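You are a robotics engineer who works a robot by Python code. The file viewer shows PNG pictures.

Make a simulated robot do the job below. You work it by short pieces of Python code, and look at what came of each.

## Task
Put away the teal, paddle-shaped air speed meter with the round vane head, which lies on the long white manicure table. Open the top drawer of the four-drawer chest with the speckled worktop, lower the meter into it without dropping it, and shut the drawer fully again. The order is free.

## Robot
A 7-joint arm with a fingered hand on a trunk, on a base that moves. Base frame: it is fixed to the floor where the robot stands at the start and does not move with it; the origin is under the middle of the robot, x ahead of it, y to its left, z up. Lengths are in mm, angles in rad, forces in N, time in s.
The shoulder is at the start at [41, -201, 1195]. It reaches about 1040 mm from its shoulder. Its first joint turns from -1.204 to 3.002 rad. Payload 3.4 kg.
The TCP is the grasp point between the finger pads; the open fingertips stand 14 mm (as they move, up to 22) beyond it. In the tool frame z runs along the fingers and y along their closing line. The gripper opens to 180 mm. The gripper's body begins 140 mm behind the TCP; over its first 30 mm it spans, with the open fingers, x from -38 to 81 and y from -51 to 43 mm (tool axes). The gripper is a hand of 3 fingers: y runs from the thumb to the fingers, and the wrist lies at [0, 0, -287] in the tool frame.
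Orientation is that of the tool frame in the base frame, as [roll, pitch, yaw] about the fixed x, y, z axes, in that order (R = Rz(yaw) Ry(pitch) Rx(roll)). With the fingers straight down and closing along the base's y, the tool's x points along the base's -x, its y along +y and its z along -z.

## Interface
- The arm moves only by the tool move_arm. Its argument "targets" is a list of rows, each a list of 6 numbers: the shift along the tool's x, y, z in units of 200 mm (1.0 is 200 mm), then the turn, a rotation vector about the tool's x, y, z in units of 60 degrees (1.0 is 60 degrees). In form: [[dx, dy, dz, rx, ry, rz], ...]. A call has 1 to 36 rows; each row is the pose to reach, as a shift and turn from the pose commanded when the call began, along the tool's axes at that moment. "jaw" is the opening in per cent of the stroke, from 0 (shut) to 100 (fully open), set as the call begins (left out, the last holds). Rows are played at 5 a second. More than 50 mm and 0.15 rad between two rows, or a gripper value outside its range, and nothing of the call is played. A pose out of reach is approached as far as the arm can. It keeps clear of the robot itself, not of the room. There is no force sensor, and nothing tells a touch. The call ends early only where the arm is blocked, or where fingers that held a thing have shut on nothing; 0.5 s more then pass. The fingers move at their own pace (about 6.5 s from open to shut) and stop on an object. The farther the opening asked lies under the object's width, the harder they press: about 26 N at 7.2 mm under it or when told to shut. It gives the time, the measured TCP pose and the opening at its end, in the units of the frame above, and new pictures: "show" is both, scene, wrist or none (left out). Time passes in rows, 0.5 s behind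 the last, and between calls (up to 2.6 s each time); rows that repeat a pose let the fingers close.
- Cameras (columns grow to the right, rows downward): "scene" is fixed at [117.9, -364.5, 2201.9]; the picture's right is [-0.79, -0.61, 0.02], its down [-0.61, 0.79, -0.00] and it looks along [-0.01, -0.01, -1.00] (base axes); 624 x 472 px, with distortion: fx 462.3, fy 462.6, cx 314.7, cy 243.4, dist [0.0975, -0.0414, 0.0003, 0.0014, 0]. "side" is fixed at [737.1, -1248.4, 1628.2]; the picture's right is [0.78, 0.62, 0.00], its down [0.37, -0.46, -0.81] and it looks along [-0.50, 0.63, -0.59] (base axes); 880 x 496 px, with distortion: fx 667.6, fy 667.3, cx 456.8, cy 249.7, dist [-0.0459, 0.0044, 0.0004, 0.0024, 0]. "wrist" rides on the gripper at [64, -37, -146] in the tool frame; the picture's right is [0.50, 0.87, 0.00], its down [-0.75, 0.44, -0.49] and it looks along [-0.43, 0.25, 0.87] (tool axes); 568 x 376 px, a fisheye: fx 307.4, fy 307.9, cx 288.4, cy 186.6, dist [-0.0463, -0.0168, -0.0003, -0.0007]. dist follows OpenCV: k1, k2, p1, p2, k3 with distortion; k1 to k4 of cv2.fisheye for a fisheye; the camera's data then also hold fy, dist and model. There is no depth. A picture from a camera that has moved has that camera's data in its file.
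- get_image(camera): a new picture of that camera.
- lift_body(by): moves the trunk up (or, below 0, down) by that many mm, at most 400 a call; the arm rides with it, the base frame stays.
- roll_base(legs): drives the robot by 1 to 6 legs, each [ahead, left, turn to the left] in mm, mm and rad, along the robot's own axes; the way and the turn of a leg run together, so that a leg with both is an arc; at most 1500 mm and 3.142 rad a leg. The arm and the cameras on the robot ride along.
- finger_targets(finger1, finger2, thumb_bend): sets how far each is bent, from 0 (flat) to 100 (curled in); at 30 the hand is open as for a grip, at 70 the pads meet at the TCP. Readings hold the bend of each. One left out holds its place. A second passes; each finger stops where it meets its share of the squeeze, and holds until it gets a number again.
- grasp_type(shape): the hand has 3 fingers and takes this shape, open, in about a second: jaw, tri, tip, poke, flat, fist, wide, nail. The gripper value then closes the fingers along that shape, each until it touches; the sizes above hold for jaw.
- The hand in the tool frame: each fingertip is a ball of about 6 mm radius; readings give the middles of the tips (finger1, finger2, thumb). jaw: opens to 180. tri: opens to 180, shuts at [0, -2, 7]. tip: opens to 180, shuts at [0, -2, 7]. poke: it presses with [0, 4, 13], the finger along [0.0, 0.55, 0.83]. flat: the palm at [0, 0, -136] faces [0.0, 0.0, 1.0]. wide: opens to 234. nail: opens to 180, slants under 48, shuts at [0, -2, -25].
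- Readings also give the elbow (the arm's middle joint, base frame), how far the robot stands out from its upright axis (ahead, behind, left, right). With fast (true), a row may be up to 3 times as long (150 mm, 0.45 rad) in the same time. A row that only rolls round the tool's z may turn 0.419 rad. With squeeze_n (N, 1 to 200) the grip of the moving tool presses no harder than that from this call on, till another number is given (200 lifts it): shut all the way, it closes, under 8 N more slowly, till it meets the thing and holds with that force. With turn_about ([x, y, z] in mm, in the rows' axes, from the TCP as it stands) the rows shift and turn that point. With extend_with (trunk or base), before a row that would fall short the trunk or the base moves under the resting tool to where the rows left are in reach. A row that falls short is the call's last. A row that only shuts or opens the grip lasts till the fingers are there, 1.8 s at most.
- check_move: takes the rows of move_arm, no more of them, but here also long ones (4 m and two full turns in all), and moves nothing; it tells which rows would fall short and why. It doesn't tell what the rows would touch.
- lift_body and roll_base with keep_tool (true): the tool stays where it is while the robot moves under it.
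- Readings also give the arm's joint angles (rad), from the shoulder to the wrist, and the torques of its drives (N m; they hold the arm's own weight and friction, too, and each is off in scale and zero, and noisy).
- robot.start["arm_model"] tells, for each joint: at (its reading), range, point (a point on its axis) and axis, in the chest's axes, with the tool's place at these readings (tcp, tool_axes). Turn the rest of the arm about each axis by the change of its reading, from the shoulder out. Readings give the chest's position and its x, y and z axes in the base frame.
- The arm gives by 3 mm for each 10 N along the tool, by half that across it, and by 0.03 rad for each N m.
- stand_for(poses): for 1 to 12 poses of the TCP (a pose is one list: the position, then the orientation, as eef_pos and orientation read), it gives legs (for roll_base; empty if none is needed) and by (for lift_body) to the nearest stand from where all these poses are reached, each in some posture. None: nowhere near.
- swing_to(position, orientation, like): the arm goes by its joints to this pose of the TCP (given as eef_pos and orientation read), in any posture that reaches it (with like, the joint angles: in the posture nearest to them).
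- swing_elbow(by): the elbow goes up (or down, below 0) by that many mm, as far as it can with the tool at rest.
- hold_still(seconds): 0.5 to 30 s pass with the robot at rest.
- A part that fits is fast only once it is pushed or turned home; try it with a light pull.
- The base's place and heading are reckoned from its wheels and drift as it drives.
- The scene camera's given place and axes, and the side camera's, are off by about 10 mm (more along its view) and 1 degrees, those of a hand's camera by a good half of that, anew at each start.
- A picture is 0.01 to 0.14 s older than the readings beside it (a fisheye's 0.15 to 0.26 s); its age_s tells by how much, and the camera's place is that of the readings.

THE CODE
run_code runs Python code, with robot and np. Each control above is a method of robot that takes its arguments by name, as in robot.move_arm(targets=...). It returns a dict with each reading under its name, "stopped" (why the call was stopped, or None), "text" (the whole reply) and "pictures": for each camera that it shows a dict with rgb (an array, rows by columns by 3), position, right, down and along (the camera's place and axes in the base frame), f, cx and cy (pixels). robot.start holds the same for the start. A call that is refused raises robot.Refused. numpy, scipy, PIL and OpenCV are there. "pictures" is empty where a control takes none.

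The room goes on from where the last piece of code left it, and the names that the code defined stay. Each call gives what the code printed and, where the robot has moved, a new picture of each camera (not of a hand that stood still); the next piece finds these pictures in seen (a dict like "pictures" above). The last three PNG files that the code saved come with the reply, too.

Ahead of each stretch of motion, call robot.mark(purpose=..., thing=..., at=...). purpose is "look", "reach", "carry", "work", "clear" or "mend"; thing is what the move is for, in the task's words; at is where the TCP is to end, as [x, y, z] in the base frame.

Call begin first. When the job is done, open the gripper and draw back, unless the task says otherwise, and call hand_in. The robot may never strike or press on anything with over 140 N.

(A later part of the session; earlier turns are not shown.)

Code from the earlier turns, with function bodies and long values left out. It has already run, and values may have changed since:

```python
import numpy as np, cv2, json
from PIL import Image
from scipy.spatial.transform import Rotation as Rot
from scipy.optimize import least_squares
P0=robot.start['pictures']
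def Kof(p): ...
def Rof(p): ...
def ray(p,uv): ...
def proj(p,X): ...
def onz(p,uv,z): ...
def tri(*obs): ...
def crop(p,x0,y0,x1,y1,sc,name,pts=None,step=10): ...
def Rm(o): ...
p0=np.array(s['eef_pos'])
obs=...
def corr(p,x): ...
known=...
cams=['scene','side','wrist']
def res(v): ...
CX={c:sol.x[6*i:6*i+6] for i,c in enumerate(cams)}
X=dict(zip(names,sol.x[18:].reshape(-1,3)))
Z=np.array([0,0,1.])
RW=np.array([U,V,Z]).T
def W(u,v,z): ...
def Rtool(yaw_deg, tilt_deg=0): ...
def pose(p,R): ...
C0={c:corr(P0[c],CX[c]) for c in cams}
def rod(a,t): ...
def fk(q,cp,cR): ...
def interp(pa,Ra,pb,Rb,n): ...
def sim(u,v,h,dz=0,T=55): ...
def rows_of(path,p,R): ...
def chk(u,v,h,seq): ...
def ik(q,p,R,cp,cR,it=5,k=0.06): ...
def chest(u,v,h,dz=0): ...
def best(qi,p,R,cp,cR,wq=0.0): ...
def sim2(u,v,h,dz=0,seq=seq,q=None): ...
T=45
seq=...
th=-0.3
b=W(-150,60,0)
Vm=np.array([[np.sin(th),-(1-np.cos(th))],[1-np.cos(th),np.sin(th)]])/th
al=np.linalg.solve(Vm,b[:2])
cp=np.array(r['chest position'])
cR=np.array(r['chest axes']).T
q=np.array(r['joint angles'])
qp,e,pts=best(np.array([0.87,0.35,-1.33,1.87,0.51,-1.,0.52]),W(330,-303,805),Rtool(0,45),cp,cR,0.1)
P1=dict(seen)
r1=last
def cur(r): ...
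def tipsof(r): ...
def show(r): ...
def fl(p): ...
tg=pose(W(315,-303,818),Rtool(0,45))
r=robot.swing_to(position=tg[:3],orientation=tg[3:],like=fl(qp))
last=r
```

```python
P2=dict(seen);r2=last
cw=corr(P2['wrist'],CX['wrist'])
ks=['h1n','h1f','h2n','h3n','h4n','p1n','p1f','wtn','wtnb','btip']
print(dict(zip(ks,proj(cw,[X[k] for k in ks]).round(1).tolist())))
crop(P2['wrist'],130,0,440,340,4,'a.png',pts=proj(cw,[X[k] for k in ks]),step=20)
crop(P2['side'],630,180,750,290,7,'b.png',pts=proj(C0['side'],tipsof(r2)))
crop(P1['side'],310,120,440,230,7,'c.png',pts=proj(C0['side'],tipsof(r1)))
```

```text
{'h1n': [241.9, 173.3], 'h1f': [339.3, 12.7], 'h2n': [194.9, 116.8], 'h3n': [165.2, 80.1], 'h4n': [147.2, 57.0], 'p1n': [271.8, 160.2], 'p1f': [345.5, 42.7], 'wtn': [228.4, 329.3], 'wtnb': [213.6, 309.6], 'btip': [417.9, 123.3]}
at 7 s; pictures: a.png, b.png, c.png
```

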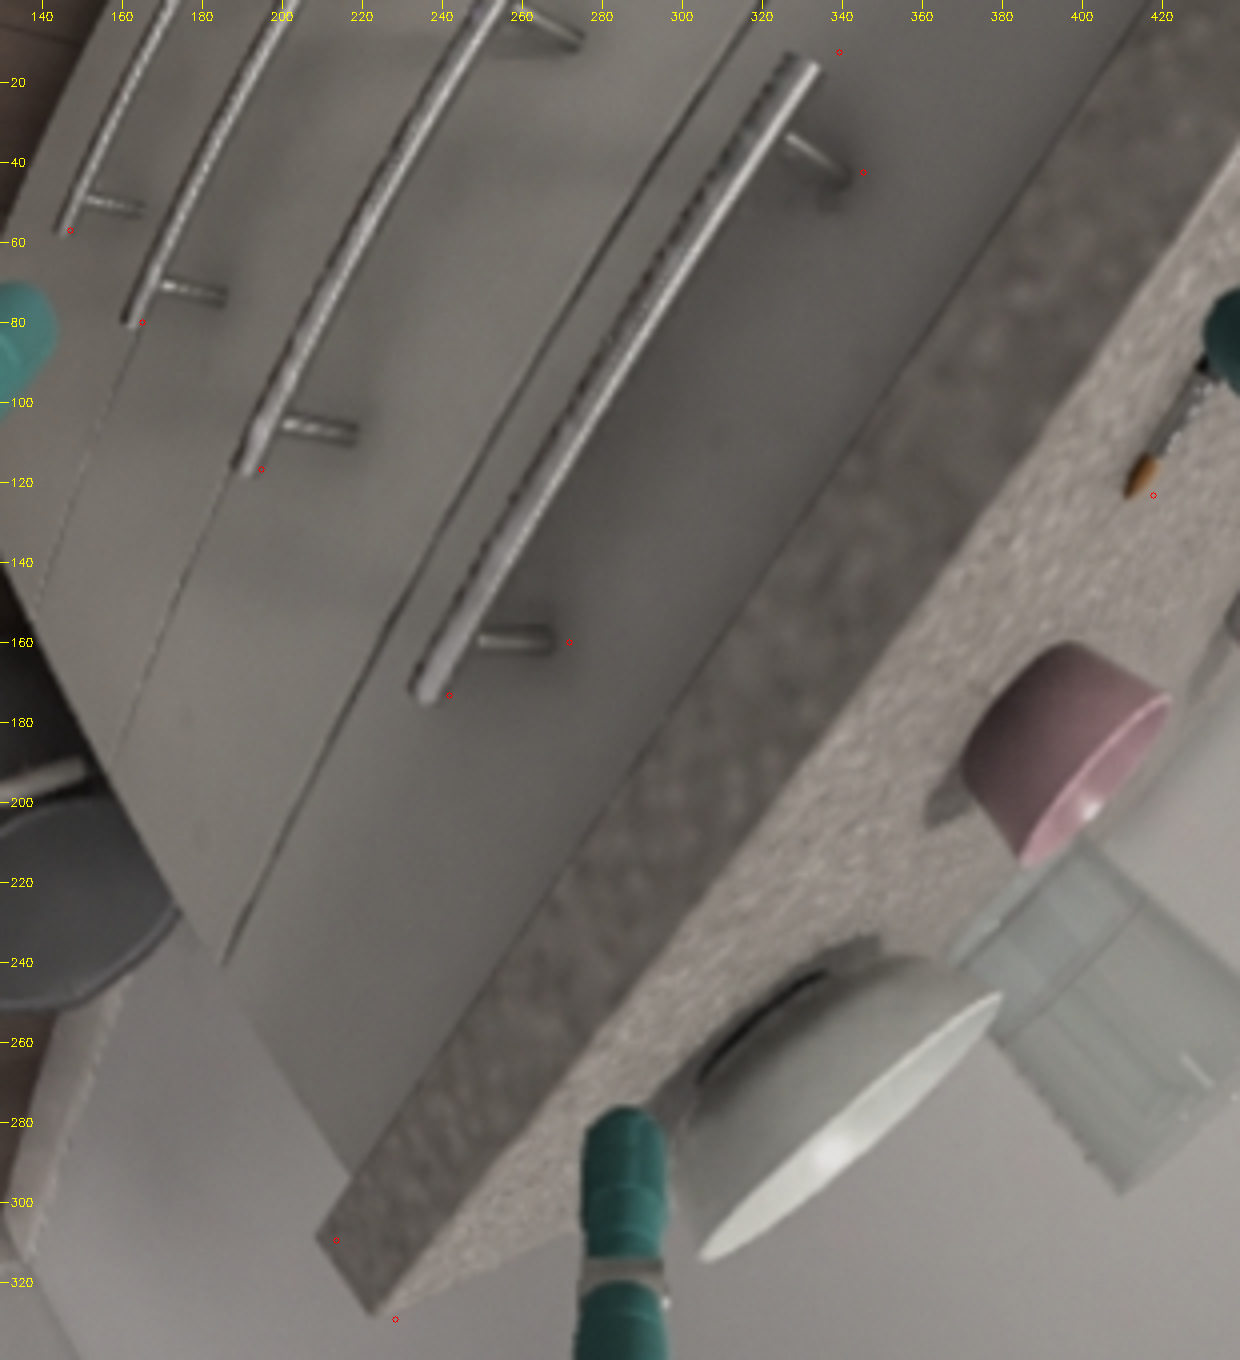

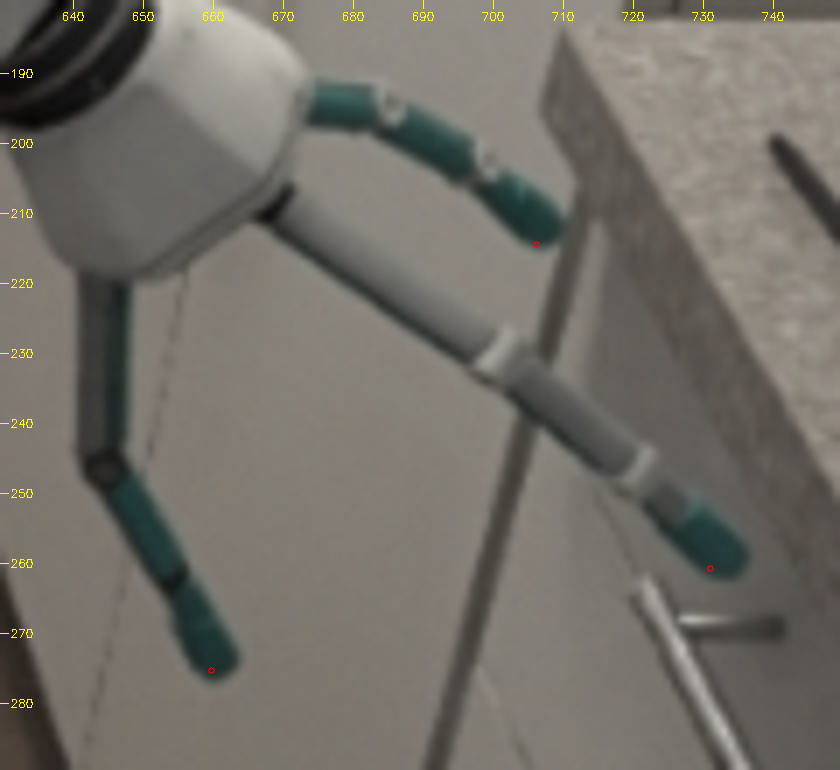

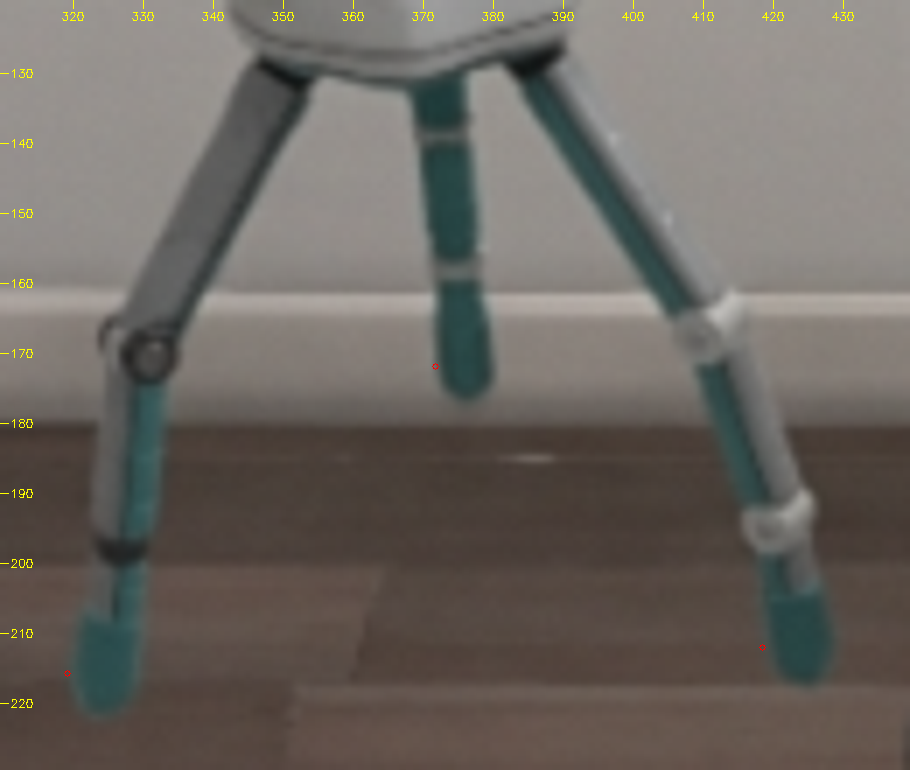

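```python
cw1=corr(P1['wrist'],CX['wrist'])
crop(P1['wrist'],20,20,270,330,4,'a.png',pts=proj(cw1,list(X.values())),step=20)
crop(P1['wrist'],370,220,470,345,7,'b.png',pts=proj(cw1,list(X.values())))
crop(P1['scene'],335,180,415,260,8,'c.png',pts=proj(C0['scene'],tipsof(r1)))
```

```text
at 7 s; pictures: a.png, b.png, c.png
```

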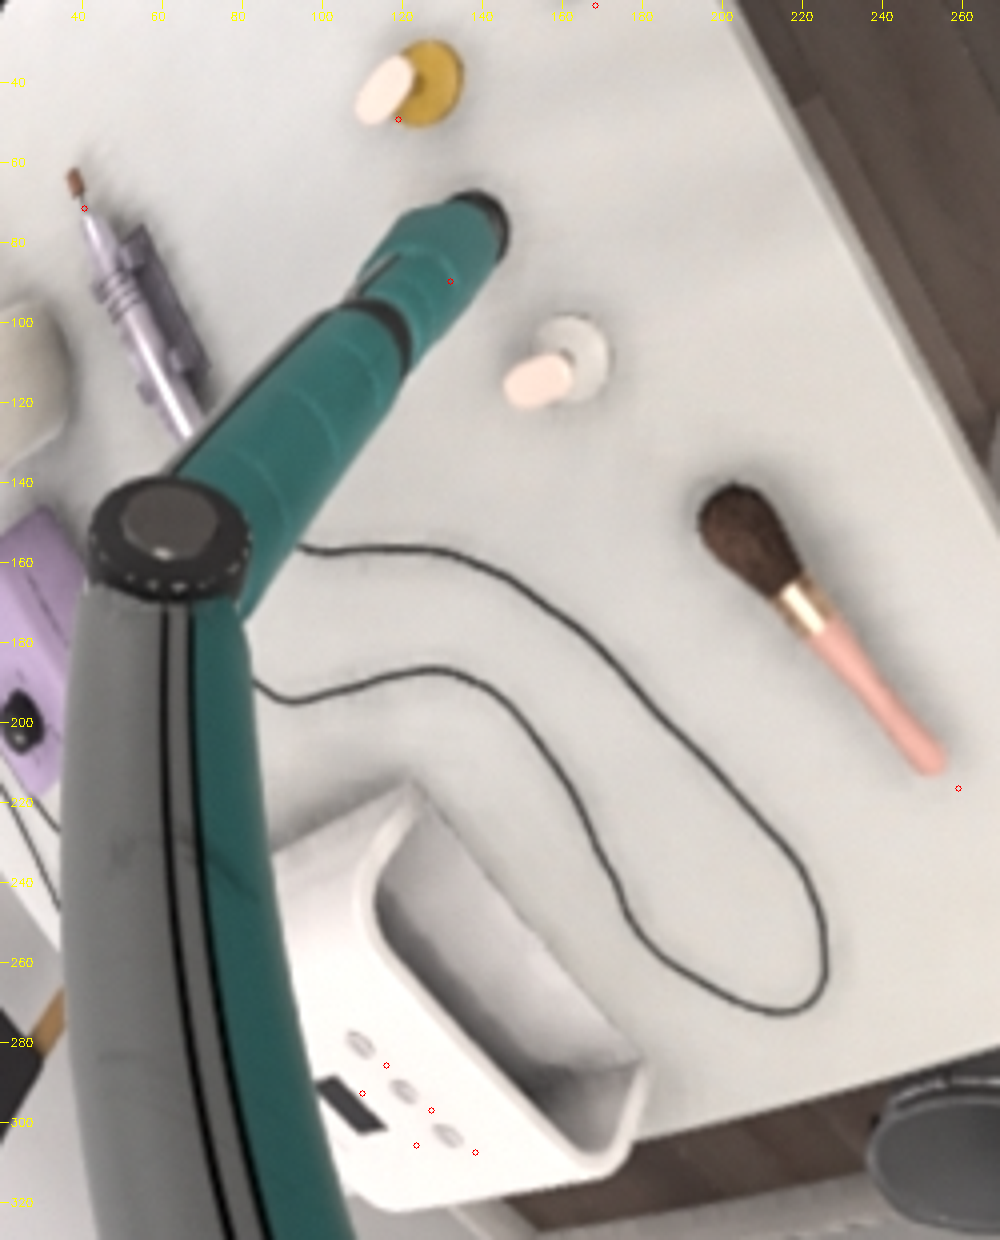

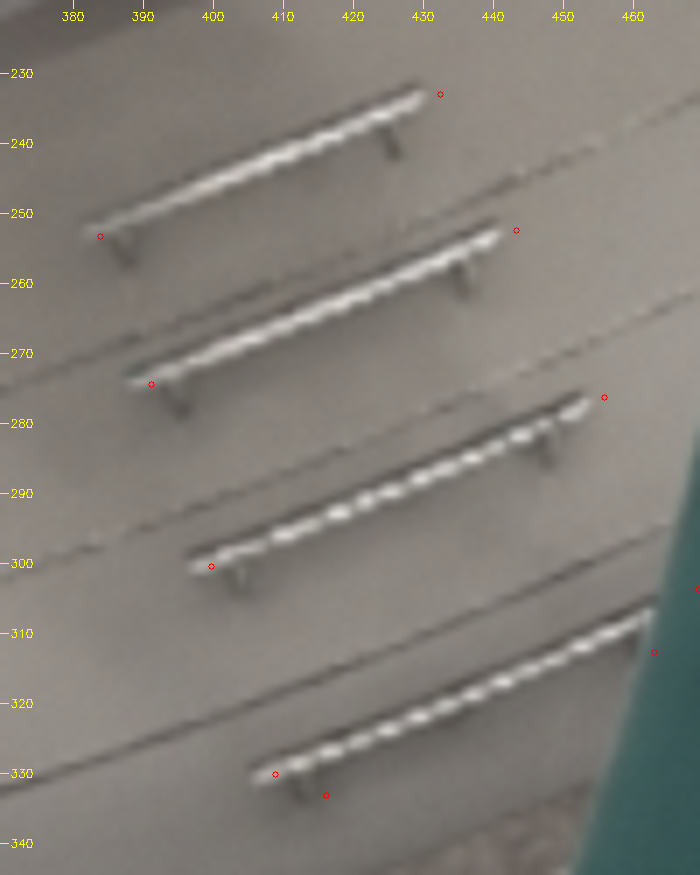

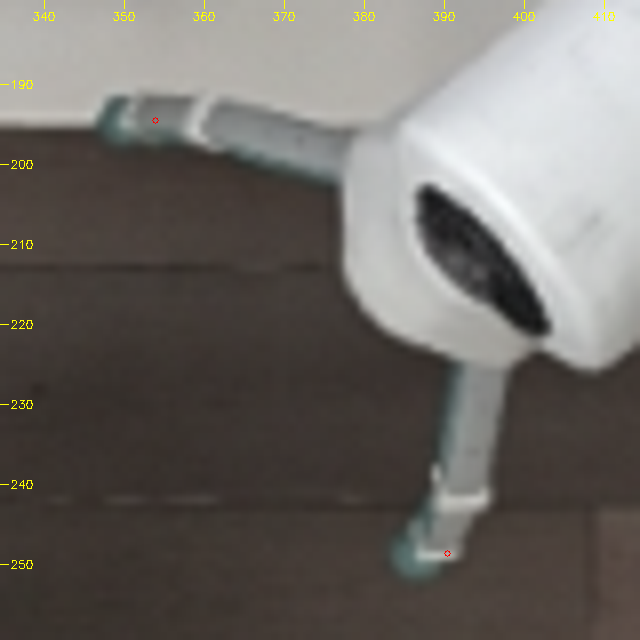

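```python
def add(view,d):
    for k,uv in d.items(): obs.setdefault(k,{})[view]=uv
add('w1',dict(bit=(38.3,65),n1=(115.7,42),brend=(253.7,212.2),b1=(109.5,280.4),b2=(120.3,292.2),b3=(131.5,303.3),
 h4n=(381.3,252.6),h4f=(430,232.6),h3n=(387.6,274),h3f=(440.8,252.3),h2n=(396.3,300.2),h2f=(453.6,276.5),h1n=(405.3,330.2)))
add('w2',dict(h1n=(235.2,173.6),h1f=(330.3,14.3),h2n=(190,117.4),h3n=(161.7,80.5),h4n=(144.5,58),p1n=(267,159.7),p1f=(340.7,44.4),wtn=(222.8,328.4),wtnb=(208.3,308.7),btip=(410.7,123.8)))
views={'scene':(P0['scene'],'scene',1),'side':(P0['side'],'side',1),'wrist':(P0['wrist'],'wrist',1),'w1':(P1['wrist'],'wrist',0),'w2':(P2['wrist'],'wrist',0)}
t1=tipsof(r1);t2=tipsof(r2)
known2=[(c,Xk,uv,sg,1) for c,Xk,uv,sg in known]+[('side',t1[0],(376.3,173),1,0),('side',t1[1],(424.6,213.5),1,0),('side',t1[2],(324.4,217.5),1,0),('scene',t1[0],(386.4,249),1,0),('scene',t1[1],(349.3,194.6),1,0),
('side',t2[0],(706.8,211.8),1,0),('side',t2[1],(733,258.8),1,0),('side',t2[2],(660.2,273.6),1,0)]
def drift(p,d):
    Rz=rod(Z,d[2]);q=dict(p);q['position']=Rz@p['position']+[d[0],d[1],0]
    for k in('right','down','along'): q[k]=Rz@p[k]
    return q
def BA(extra=None):
    global X,CX,DR,CV
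    names=[k for k in obs if len(obs[k])>1]; wv=[k for k in views if views[k][1]=='wrist']; nw=len(wv); n0=21+6*nw
    def build(v):
        C={}
        for k,(p,c,old) in views.items():
            i=cams.index(c);q=corr(p,v[6*i:6*i+6])
            if k in wv: j=21+6*wv.index(k);q=corr(q,v[j:j+6])
            C[k]=drift(q,v[18:21]) if old else q
        return C
    def res(v):
        C=build(v);X=dict(zip(names,v[n0:].reshape(-1,3)));r=[];d=v[18:21]
        for c in views:
            ks=[k for k in names if c in obs[k]]
            if ks: r+=list(((proj(C[c],[X[k] for k in ks])-np.array([obs[k][c] for k in ks]))/0.5).ravel())
        for c,Xk,uv,sg,old in known2: r+=list((proj(C[c],rod(Z,d[2])@Xk+[d[0],d[1],0] if old else Xk)[0]-uv)/sg)
        for i,c in enumerate(cams):
            f=0.55 if c=='wrist' else 1
            r+=list(v[6*i:6*i+3]/(f*np.array([7,7,15])))+list(v[6*i+3:6*i+6]/(f*0.012))
        r+=list(d/[15,15,.04])+list(v[21:n0]/np.array([.4,.4,.4,.002,.002,.002]*nw))
        for j in '1234': r.append((X['h'+j+'n'][2]-X['h'+j+'f'][2])/.5)
        for j in '234':
            for e in 'nf': r+=list((X['h'+j+e][:2]-X['h1'+e][:2])/.7)
        for a,b in [('wtn','wtf'),('f1','f2'),('b1','b3'),('p1n','h1n'),('p1f','h1f'),('n1','n2')]: r.append((X[a][2]-X[b][2])/.5)
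        return np.array(r)
    v0=np.r_[np.concatenate([CX[c] for c in cams]),DR,np.zeros(6*nw)];C=build(v0)
    Xi=np.array([tri(*[(C[c],uv) for c,uv in obs[k].items()])[0] for k in names])
    sol=least_squares(res,np.r_[v0,Xi.ravel()],x_scale='jac',loss='soft_l1',max_nfev=40)
    CX={c:sol.x[6*i:6*i+6] for i,c in enumerate(cams)};DR=sol.x[18:21];CV=build(sol.x)
    X=dict(zip(names,sol.x[n0:].reshape(-1,3)))
    for c in cams: print(c,CX[c][:3],np.degrees(CX[c][3:]))
    print('drift',DR[:2],np.degrees(DR[2]),'cost',sol.cost,np.abs(sol.fun).max())
DR=np.zeros(3);BA()
hd=X['wtf']-X['wtn'];hd[2]=0;hd/=np.linalg.norm(hd)
U=np.array([hd[1],-hd[0],0]);V=hd;RW=np.array([U,V,Z]).T
print('U',np.degrees(np.arctan2(U[1],U[0])))
for k in X: print(k,X[k]@RW)
```

```text
scene [-1.7   1.1   3.42] [-0.47  0.02 -0.48]
side [ 4.03  0.55 10.39] [0.39 0.25 0.18]
wrist [1.24 4.19 4.24] [ 0.    0.02 -0.4 ]
drift [-0.15 -3.77] -0.6062757043683076 cost 26.62126861941995 3.014089539894144
U 36.799236394012304
h1n [ 426.26 -404.93  699.44]
h1f [ 426.1  -204.45  699.42]
h2n [ 426.24 -405.01  578.59]
h2f [ 426.01 -204.3   578.57]
h3n [ 426.07 -404.97  457.86]
h3f [ 426.31 -204.44  457.9 ]
h4n [ 426.1  -404.79  346.44]
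h4f [ 426.08 -204.5   346.38]
p1n [ 464.98 -384.13  699.27]
p1f [ 465.09 -224.98  699.52]
wtn [ 436.93 -603.13  798.73]
wtf [436.93  -7.05 798.67]
wtnb [ 436.09 -603.95  762.22]
btip [ 490.37 -252.41  805.2 ]
b1 [-183.28 -855.34  845.57]
b2 [-151.25 -855.36  845.55]
b3 [-119.09 -855.32  845.63]
s1 [-171.01 -891.28  844.71]
s2 [-131.27 -891.07  844.48]
mbtn [-661.53 -673.7   768.82]
mvane [-689.91 -603.17  766.31]
ms1 [-652.79 -650.7   766.9 ]
ms2 [-683.51 -663.83  767.75]
ms3 [-692.74 -640.38  768.07]
ms4 [-661.87 -627.41  767.36]
bit [-581.87 -792.5   764.55]
f1 [-669.25 -557.82  751.44]
f2 [-491.67 -544.37  751.48]
n1 [-494.68 -615.88  781.8 ]
n2 [-432.5  -628.26  781.78]
brend [-160.71 -571.89  756.64]
at 7 s; pictures: none, as the robot has not moved
```

```python
cmd=(np.array(tg[:3]),Rm(tg[3:]))
def go(path,**kw):
    global cmd,last
    r=robot.move_arm(targets=rows_of(path,*cmd),**kw);last=r;cmd=path[-1];show(r)
    if r['stopped'] or 'short' in r['text']: print(r['text'])
    p,R=cur(r);print(' err',(p-cmd[0])@RW,np.degrees(Rot.from_matrix(R@cmd[1].T).as_rotvec())@RW)
    return r
def line(pb,Rb,n,frm=None,ease=True):
    pa,Ra=frm or cmd;rv=Rot.from_matrix(Ra.T@Rb).as_rotvec();ts=np.linspace(0,1,n+1)[1:]
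    if ease: ts=ts*ts*(3-2*ts)
    return [(pa+(pb-pa)*t,Ra@Rot.from_rotvec(rv*t).as_matrix()) for t in ts]
RH=Rtool(0,45);bar=W(426.2,-304.6,699.4)
robot.mark(purpose='reach',thing='handle of the top drawer',at=fl(bar+RH@[0,4,3]))
r=go(line(bar+RH@[0,8,-35],RH,20),jaw=28)
```

```text
t 14.3 stopped None tcpW [ 406.92 -304.78  729.6 ] grip 50.1 bend [59.0, 59.0, 59.0]
 tips [[27.2, 15.2, 7.8], [-28.0, 16.0, 6.3], [-0.4, -32.0, 6.8]]
 q [0.848, 0.168, -1.351, 1.559, 0.49, -0.86, 0.431] tau [22.39, -3.93, 5.61, 7.95, -1.03, 0.71, -0.07] elbowW [-160.61 -334.56  926.  ] chest [-131.1, -53.7, 1197.1]
 err [-0.19 -0.18 -0.21] [ 0.11 -0.13  0.34]
at 14 s; pictures: scene, wrist, side
```

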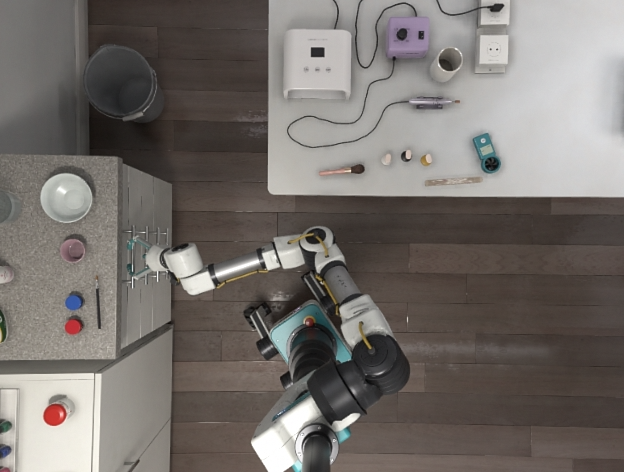

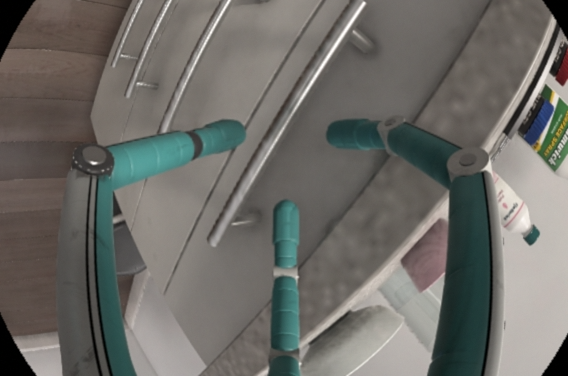

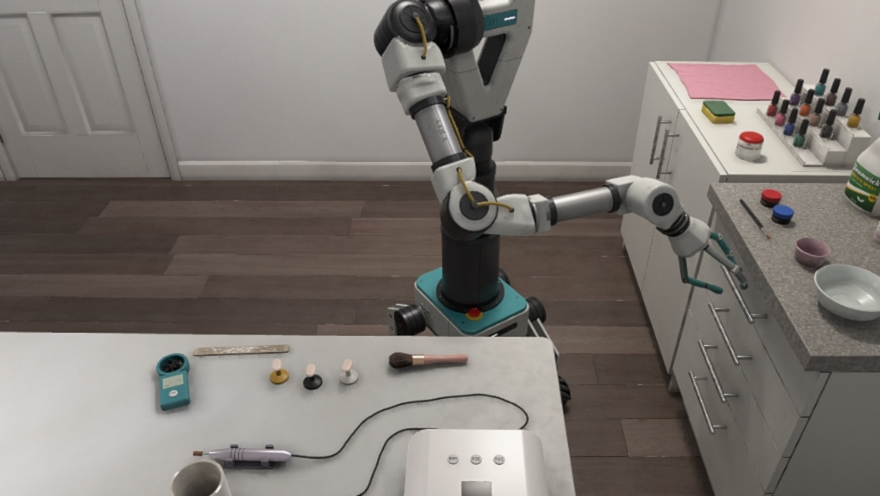

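```python
P3=dict(seen);r3=last
cw=corr(P3['wrist'],CX['wrist'])
print(proj(cw,tipsof(r3)))
crop(P3['wrist'],60,0,500,376,3,'a.png',pts=proj(cw,[X[k] for k in ks]+list(tipsof(r3))),step=20)
crop(P3['side'],660,210,780,330,8,'b.png',pts=proj(CV['side'],tipsof(r3)))
crop(P3['scene'],105,215,185,295,10,'c.png',pts=proj(CV['scene'],tipsof(r3)))
```

```text
[[338.46 133.56]
 [286.79 211.98]
 [233.76 134.32]]
at 14 s; pictures: a.png, b.png, c.png
```

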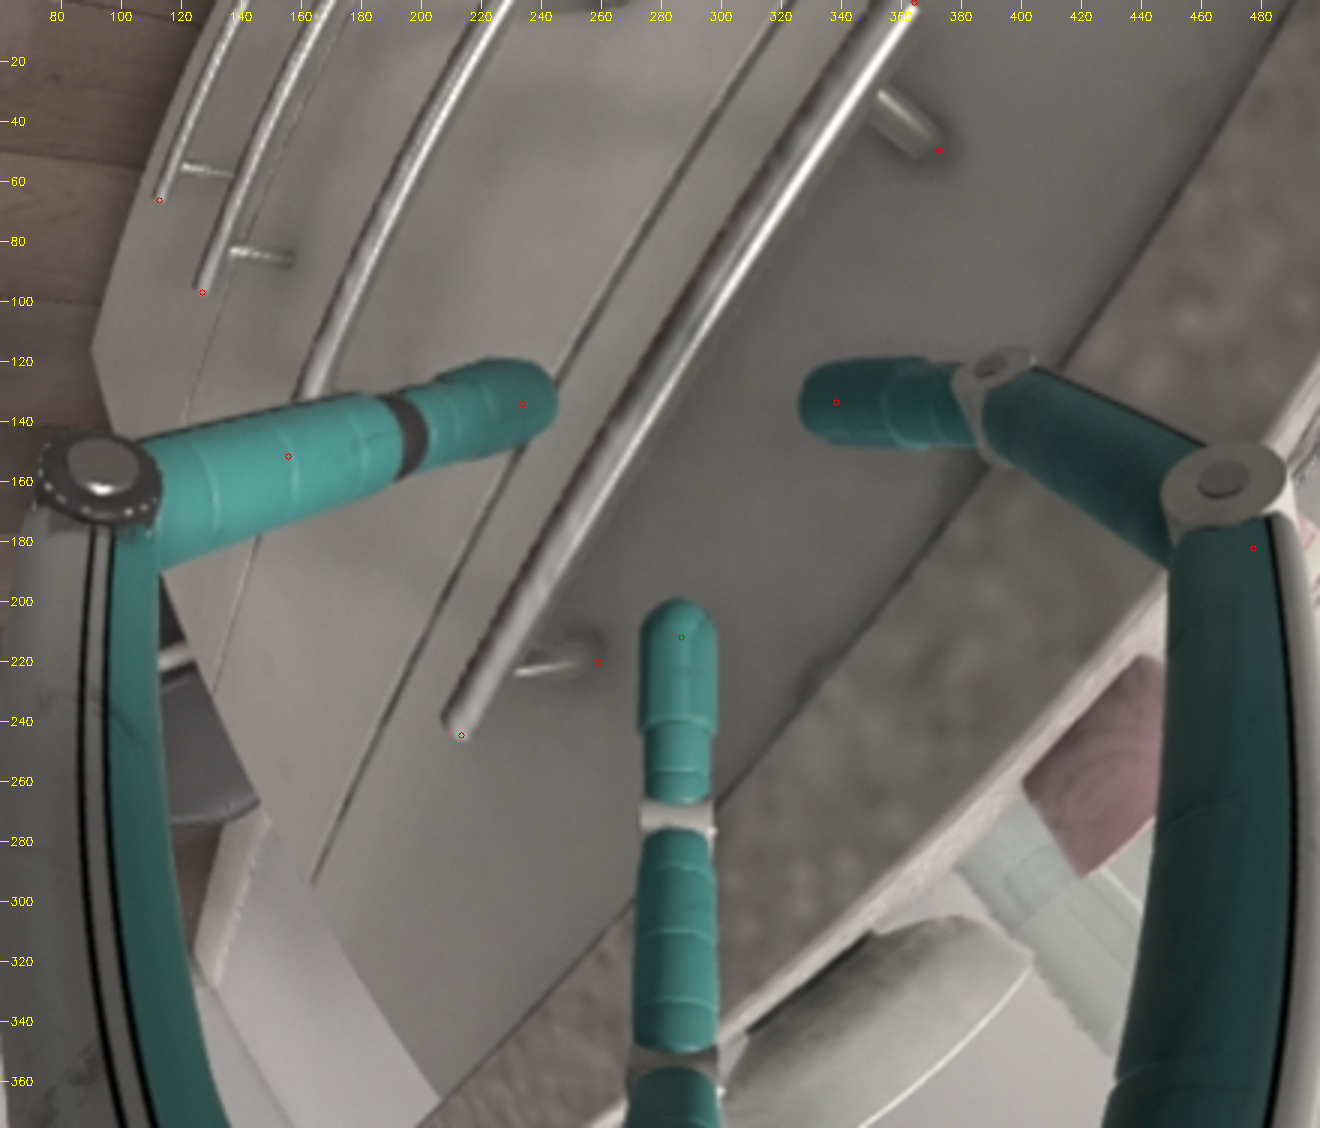

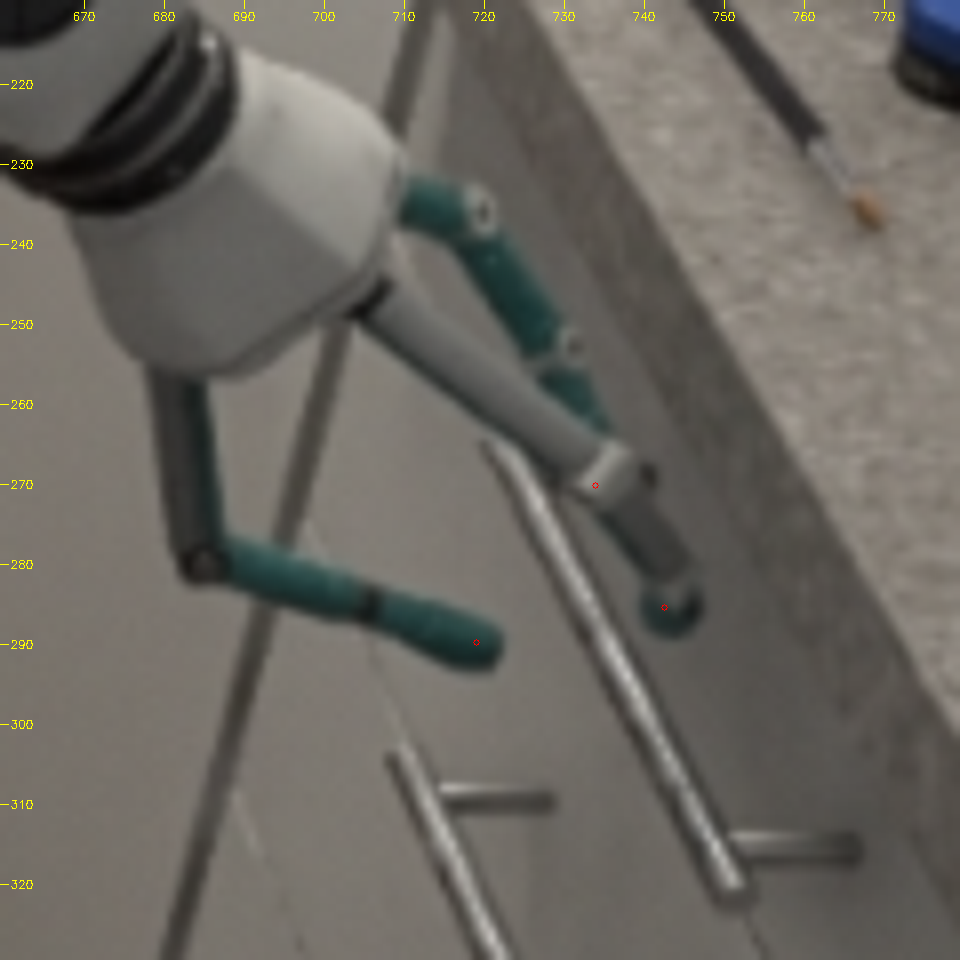

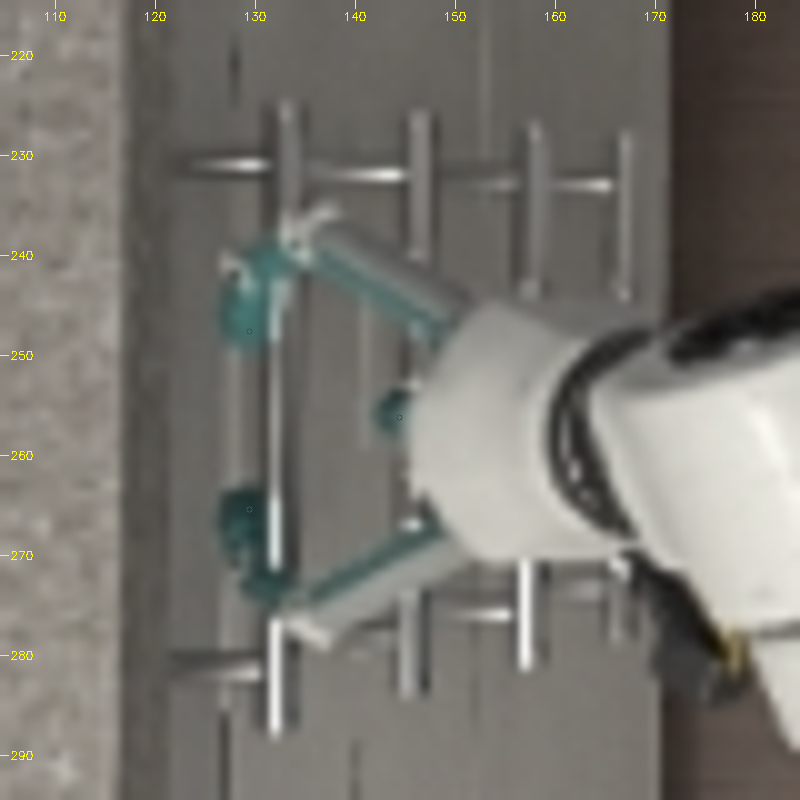

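```python
add('w3',dict(h1n=(212.2,242.8),h3n=(127,96.6),h4n=(112.5,66.5),p1n=(256.5,219.5),p1f=(369.5,48.5)))
views['w3']=(P3['wrist'],'wrist',0);t3=tipsof(r3)
known2+=[('w3',t3[0],(338.5,134),1.5,0),('w3',t3[1],(285.7,211),1.5,0),('w3',t3[2],(232.7,133.5),1.5,0),('side',t3[2],(718.8,290),1,0)]
BA()
for k in ['h1n','h1f','p1n','p1f','wtn','wtnb','mbtn','f1']: print(k,X[k]@RW)
p,R=cur(r3)
def onplane(c,uv,p,n):
    o,d=ray(c,uv);return o+d*((p-o)@n)/(d@n)
J=[R.T@(onplane(CV['side'],uv,p,R[:,0])-p) for uv in [(681.5,257),(684.8,280),(705.7,285),(718.8,290)]]
print(np.array(J))
bar=(X['h1n']+X['h1f'])/2
g=bar+RH@[0,4,3]
for j in J:
    rr=-j[1];print('finger',(g+RH@[.866*rr,.5*rr,j[2]])@RW,'thumb',(g+RH@j)@RW)
```

```text
scene [-2.14  1.22  2.9 ] [-0.46  0.05 -0.48]
side [ 4.07 -0.66 10.05] [0.33 0.24 0.22]
wrist [1.61 4.52 4.18] [ 0.08 -0.03 -0.39]
drift [ 0.06 -3.64] -0.6206440139634378 cost 31.23786880324147 3.0160718740984294
h1n [ 426.65 -405.08  698.07]
h1f [ 426.46 -204.4   698.  ]
p1n [ 464.58 -384.77  697.91]
p1f [ 464.81 -225.33  698.  ]
wtn [ 437.09 -603.34  797.89]
wtnb [ 436.21 -604.2   761.39]
mbtn [-662.07 -673.62  769.1 ]
f1 [-669.79 -557.67  751.52]
[[   0.    -40.42 -125.68]
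 [   0.    -70.56  -68.3 ]
 [   0.    -46.17  -24.18]
 [   0.    -33.58    8.36]]
finger [ 356.92 -269.73  801.9 ] thumb [ 314.05 -304.74  759.03]
finger [ 408.15 -243.64  771.98] thumb [ 333.32 -304.74  697.15]
finger [ 430.72 -264.76  732.16] thumb [ 381.75 -304.74  683.19]
finger [ 449.28 -275.66  704.7 ] thumb [ 413.67 -304.74  669.09]
at 14 s; pictures: none, as the robot has not moved
```

```python
G=bar+RH@[0,4.3,6]
robot.mark(purpose='reach',thing='handle of the top drawer',at=fl(G))
r=go(line(G,RH,5))
r=go([cmd],jaw=0)
```

```text
t 15.8 stopped None tcpW [ 434.62 -304.14  697.6 ] grip 50.1 bend [59.0, 59.0, 59.0]
 tips [[27.2, 15.2, 7.8], [-28.0, 16.0, 6.3], [-0.4, -32.0, 6.8]]
 q [0.843, 0.086, -1.365, 1.389, 0.496, -0.771, 0.391] tau [23.02, -4.51, 5.75, 8.14, -0.98, 0.67, -0.08] elbowW [-134.61 -316.17  924.4 ] chest [-131.0, -53.4, 1197.1]
 err [0.78 0.6  0.77] [ 0.11 -0.13  0.34]
t 18.5 stopped None tcpW [ 435.04 -305.58  695.7 ] grip 4.2 bend [71.0, 71.0, 69.0]
 tips [[3.0, 0.3, 5.8], [-3.3, 1.1, 6.6], [0.2, -6.0, 5.3]]
 q [0.841, 0.084, -1.365, 1.384, 0.496, -0.768, 0.391] tau [25.5, -5.16, 7.43, 11.19, -1.93, 1.42, -0.03] elbowW [-135.55 -315.09  923.4 ] chest [-130.2, -54.0, 1196.8]
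 err [ 1.2  -0.84 -1.13] [ 0.29 -0.07  0.28]
at 19 s; pictures: scene, wrist, side
```

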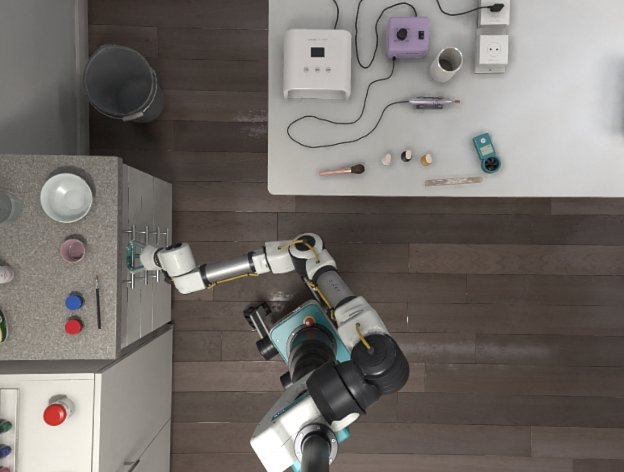

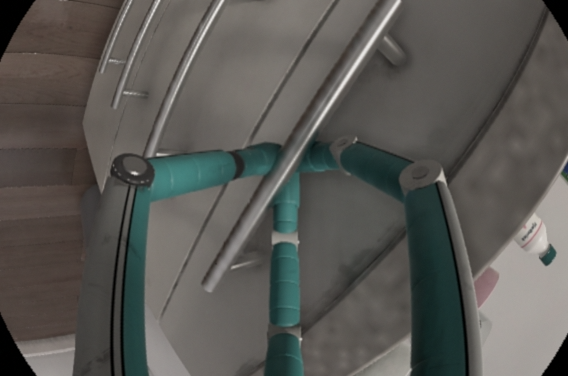

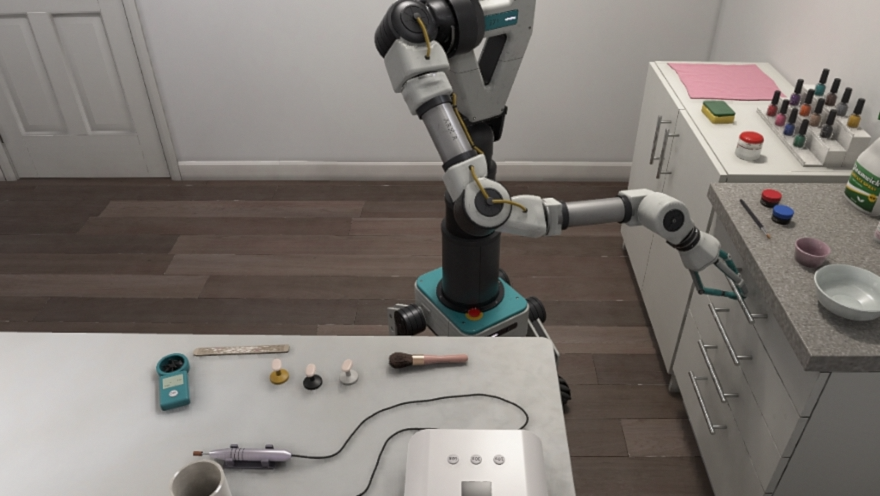

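```python
P4=dict(seen);r4=last
G2=G-240*U-Z*1.0
path=line(G2,RH,20)
print(robot.check_move(targets=rows_of(path,*cmd))['text'])
robot.mark(purpose='work',thing='top drawer (pull it open)',at=fl(G2))
r=go(path)
```

```text
every row is in reach
fingertips at the last pose, as now bent (base frame): [[340.0, -122.0, 692.0], [343.0, -127.0, 692.0], [337.0, -128.0, 688.0]]
t 22.9 stopped None tcpW [ 196.14 -306.08  694.2 ] grip 4.1 bend [71.0, 71.0, 69.0]
 tips [[3.8, 2.0, 5.8], [-2.4, 2.3, 6.3], [0.2, -6.0, 5.3]]
 q [0.583, 0.658, -1.34, 2.051, 0.293, -0.801, 0.503] tau [16.06, 3.27, 6.29, 11.41, -1.65, 0.96, -0.1] elbowW [-366.79 -350.41  913.7 ] chest [-132.4, -53.9, 1196.0]
 err [ 2.3  -1.34 -1.63] [ 0.11 -0.36 -0.23]
at 23 s; pictures: scene, wrist, side
```

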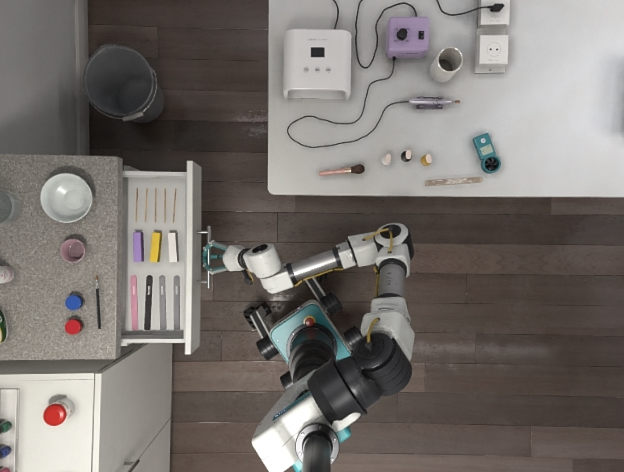

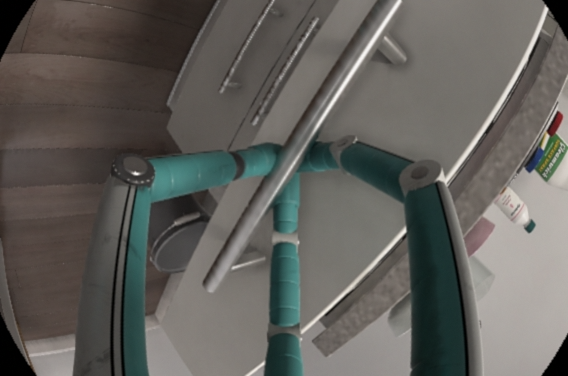

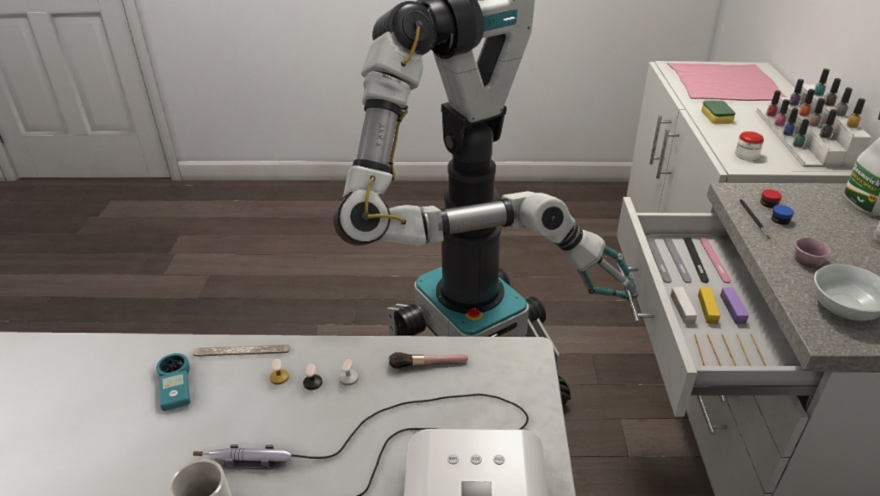

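```python
P5=dict(seen);r5=last
crop(P5['scene'],105,150,225,365,6,'a.png')
crop(P5['side'],610,185,840,425,5,'b.png',step=20)
```

```text
at 23 s; pictures: a.png, b.png
```

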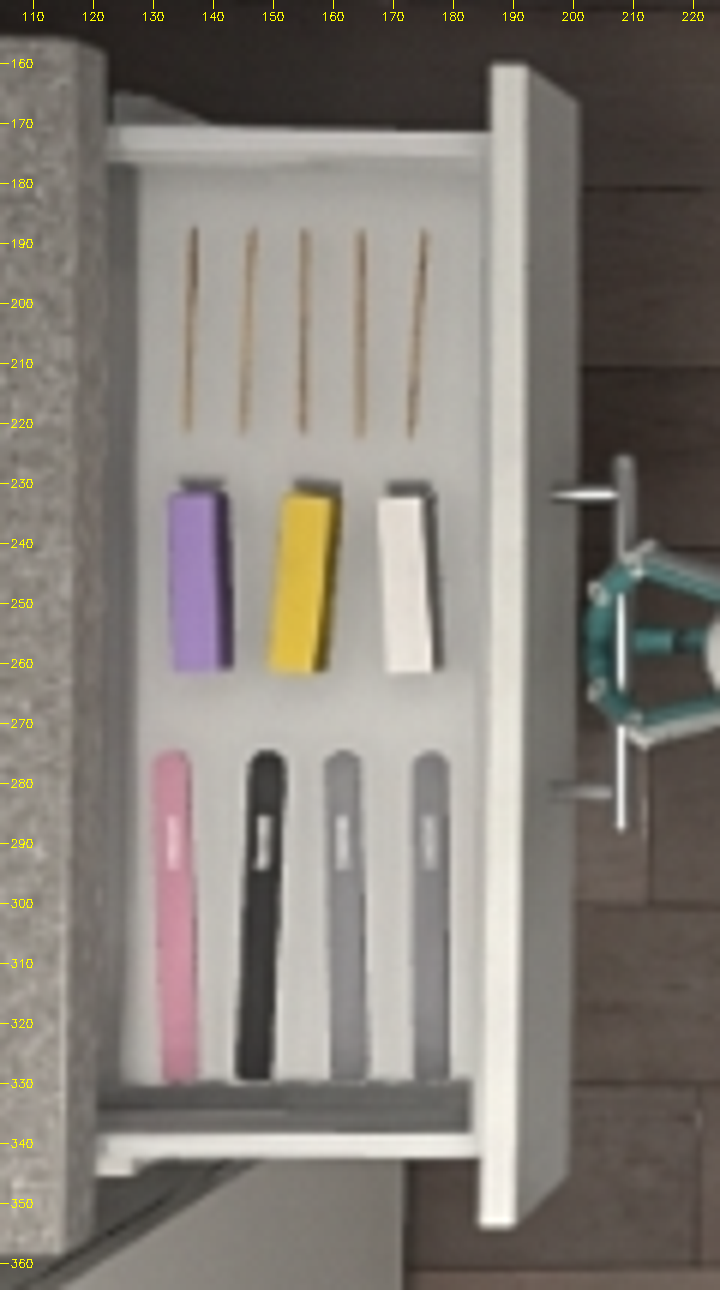

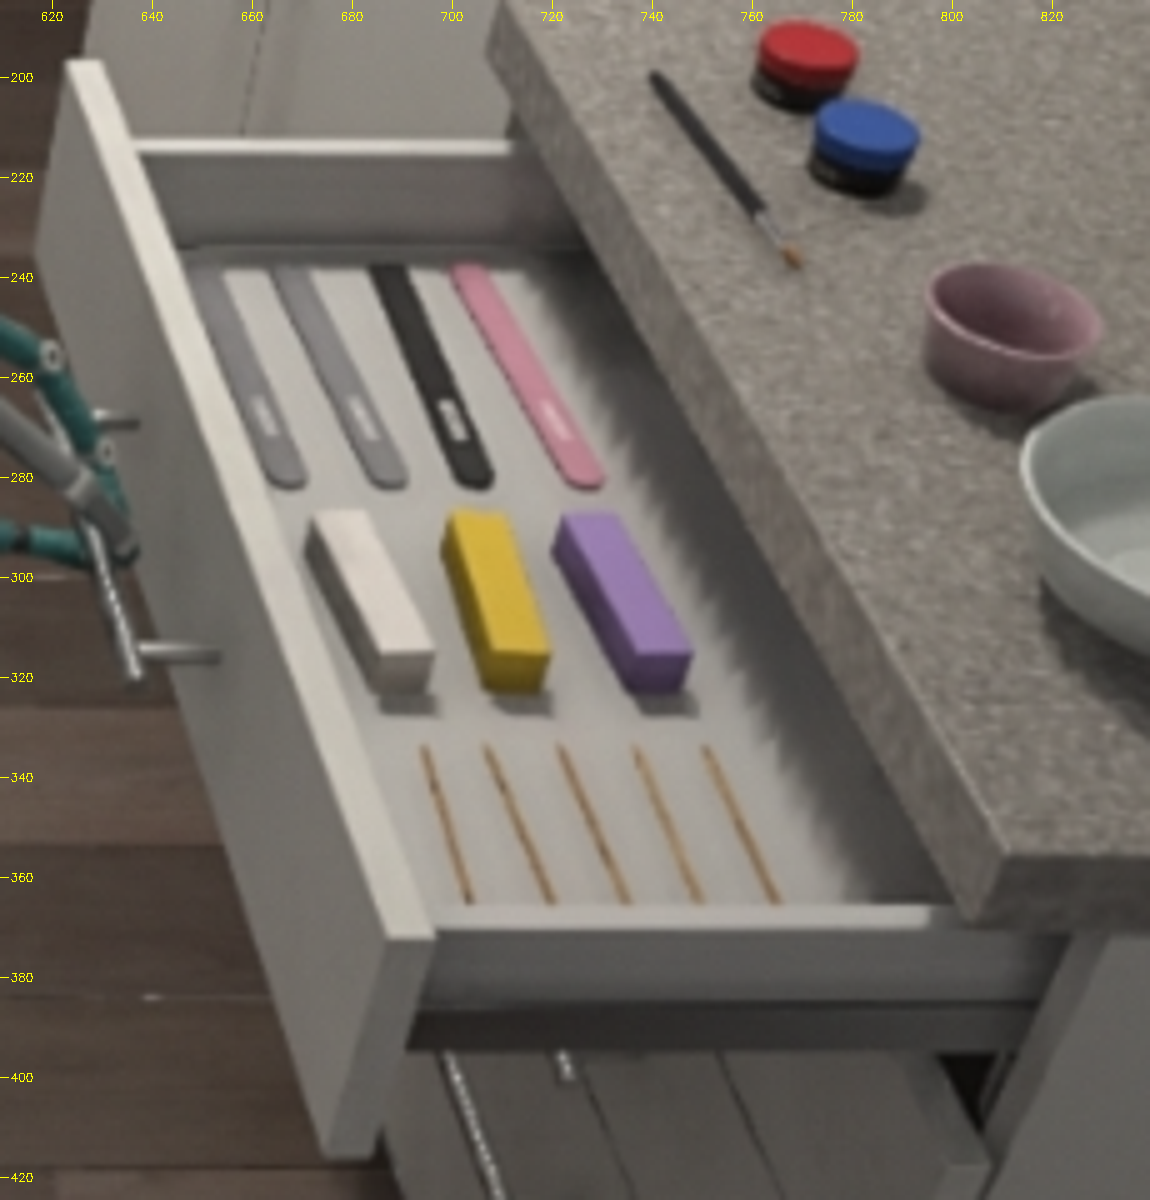

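```python
D={'stick5':((135.6,221.8),(750.5,333.2)),'stick1':((172.9,222.4),(694.3,333.3)),'stick3':((154.9,221.8),(721.3,333)),
'pinklabel':((133.3,289.8),(720.7,268.2)),'blacklabel':((148.3,289.8),(700.2,268.2)),'greylabel':((176,289.8),(662.5,267.8)),
'purpTopNearBack':((132.4,231.3),(748.3,314.8)),'purpTopFarBack':((133.3,261.2),(732.7,286.7)),
'frontNearIn':((186.3,160),(697,372.2)),'frontNearOut':((192.4,160),(686.7,372.2)),'frontFarIn':((184.3,353.7),(629.5,196.5)),'frontFarOut':((190.3,353.7),(622.7,196.5))}
for k,(a,b) in D.items():
    x,e=tri((CV['scene'],a),(CV['side'],b));print(k,x@RW,e)
for uv in [(728,238),(760,288),(800,355),(801,364)]: print('visible floor limit',onz(CV['side'],uv,660)@RW)
for uv in [(130,276),(131.5,329),(136.8,187.5),(128,177),(128,330)]: print(onz(CV['scene'],uv,660)@RW)
for uv in [(150,171),(150,175),(150,338.5),(150,342)]: print('wall',onz(CV['scene'],uv,735)@RW)
for uv in [(750,365.5),(750,370),(680,212.3),(680,215.3)]: print('wall',onz(CV['side'],uv,735)@RW)
print('wall of room',onz(CV['scene'],(88.5,100),0)@RW,onz(CV['scene'],(76,100),100)@RW)
a=P5['side']['rgb'][200:380,680:830].astype(float);a=np.clip((a/255)**0.5*330-40,0,255).astype(np.uint8)
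Image.fromarray(a).resize((900,1080),Image.BICUBIC).save('a.png')
```

```text
stick5 [ 427.26 -415.42  674.9 ] [0.03 0.03]
stick1 [ 309.73 -415.19  673.98] [0.39 0.39]
stick3 [ 365.83 -416.19  676.01] [0.12 0.12]
pinklabel [ 432.2  -195.75  676.46] [0.4 0.4]
blacklabel [ 384.52 -195.77  676.27] [0.08 0.08]
greylabel [ 296.05 -196.14  677.21] [0.3 0.3]
purpTopNearBack [ 427.95 -384.13  698.15] [0.52 0.52]
purpTopFarBack [ 425.6  -289.03  696.54] [0.1 0.1]
frontNearIn [ 245.57 -604.27  756.5 ] [0.24 0.24]
frontNearOut [ 227.05 -604.62  756.81] [0.21 0.21]
frontFarIn [244.88  -9.08 757.22] [0.83 0.83]
frontFarOut [227.37  -9.01 756.98] [0.24 0.24]
visible floor limit [501.02 -48.01 660.  ]
visible floor limit [ 510.99 -248.2   660.  ]
visible floor limit [ 516.34 -463.91  660.  ]
visible floor limit [ 508.12 -489.28  660.  ]
[ 448.88 -238.84  660.  ]
[441.46 -66.3  660.  ]
[ 429.19 -527.71  660.  ]
[ 457.06 -561.22  660.  ]
[452.49 -63.1  660.  ]
wall [ 362.13 -571.5   735.  ]
wall [ 362.13 -559.14  735.  ]
wall [357.17 -51.18 735.  ]
wall [356.97 -40.37 735.  ]
wall [ 358.54 -566.71  735.  ]
wall [ 354.65 -578.07  735.  ]
wall [364.75 -46.02 735.  ]
wall [361.18 -59.65 735.  ]
wall of room [ 882.42 -994.04    0.  ] [ 889.2  -963.51  100.  ]
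at 23 s; pictures: a.png
```

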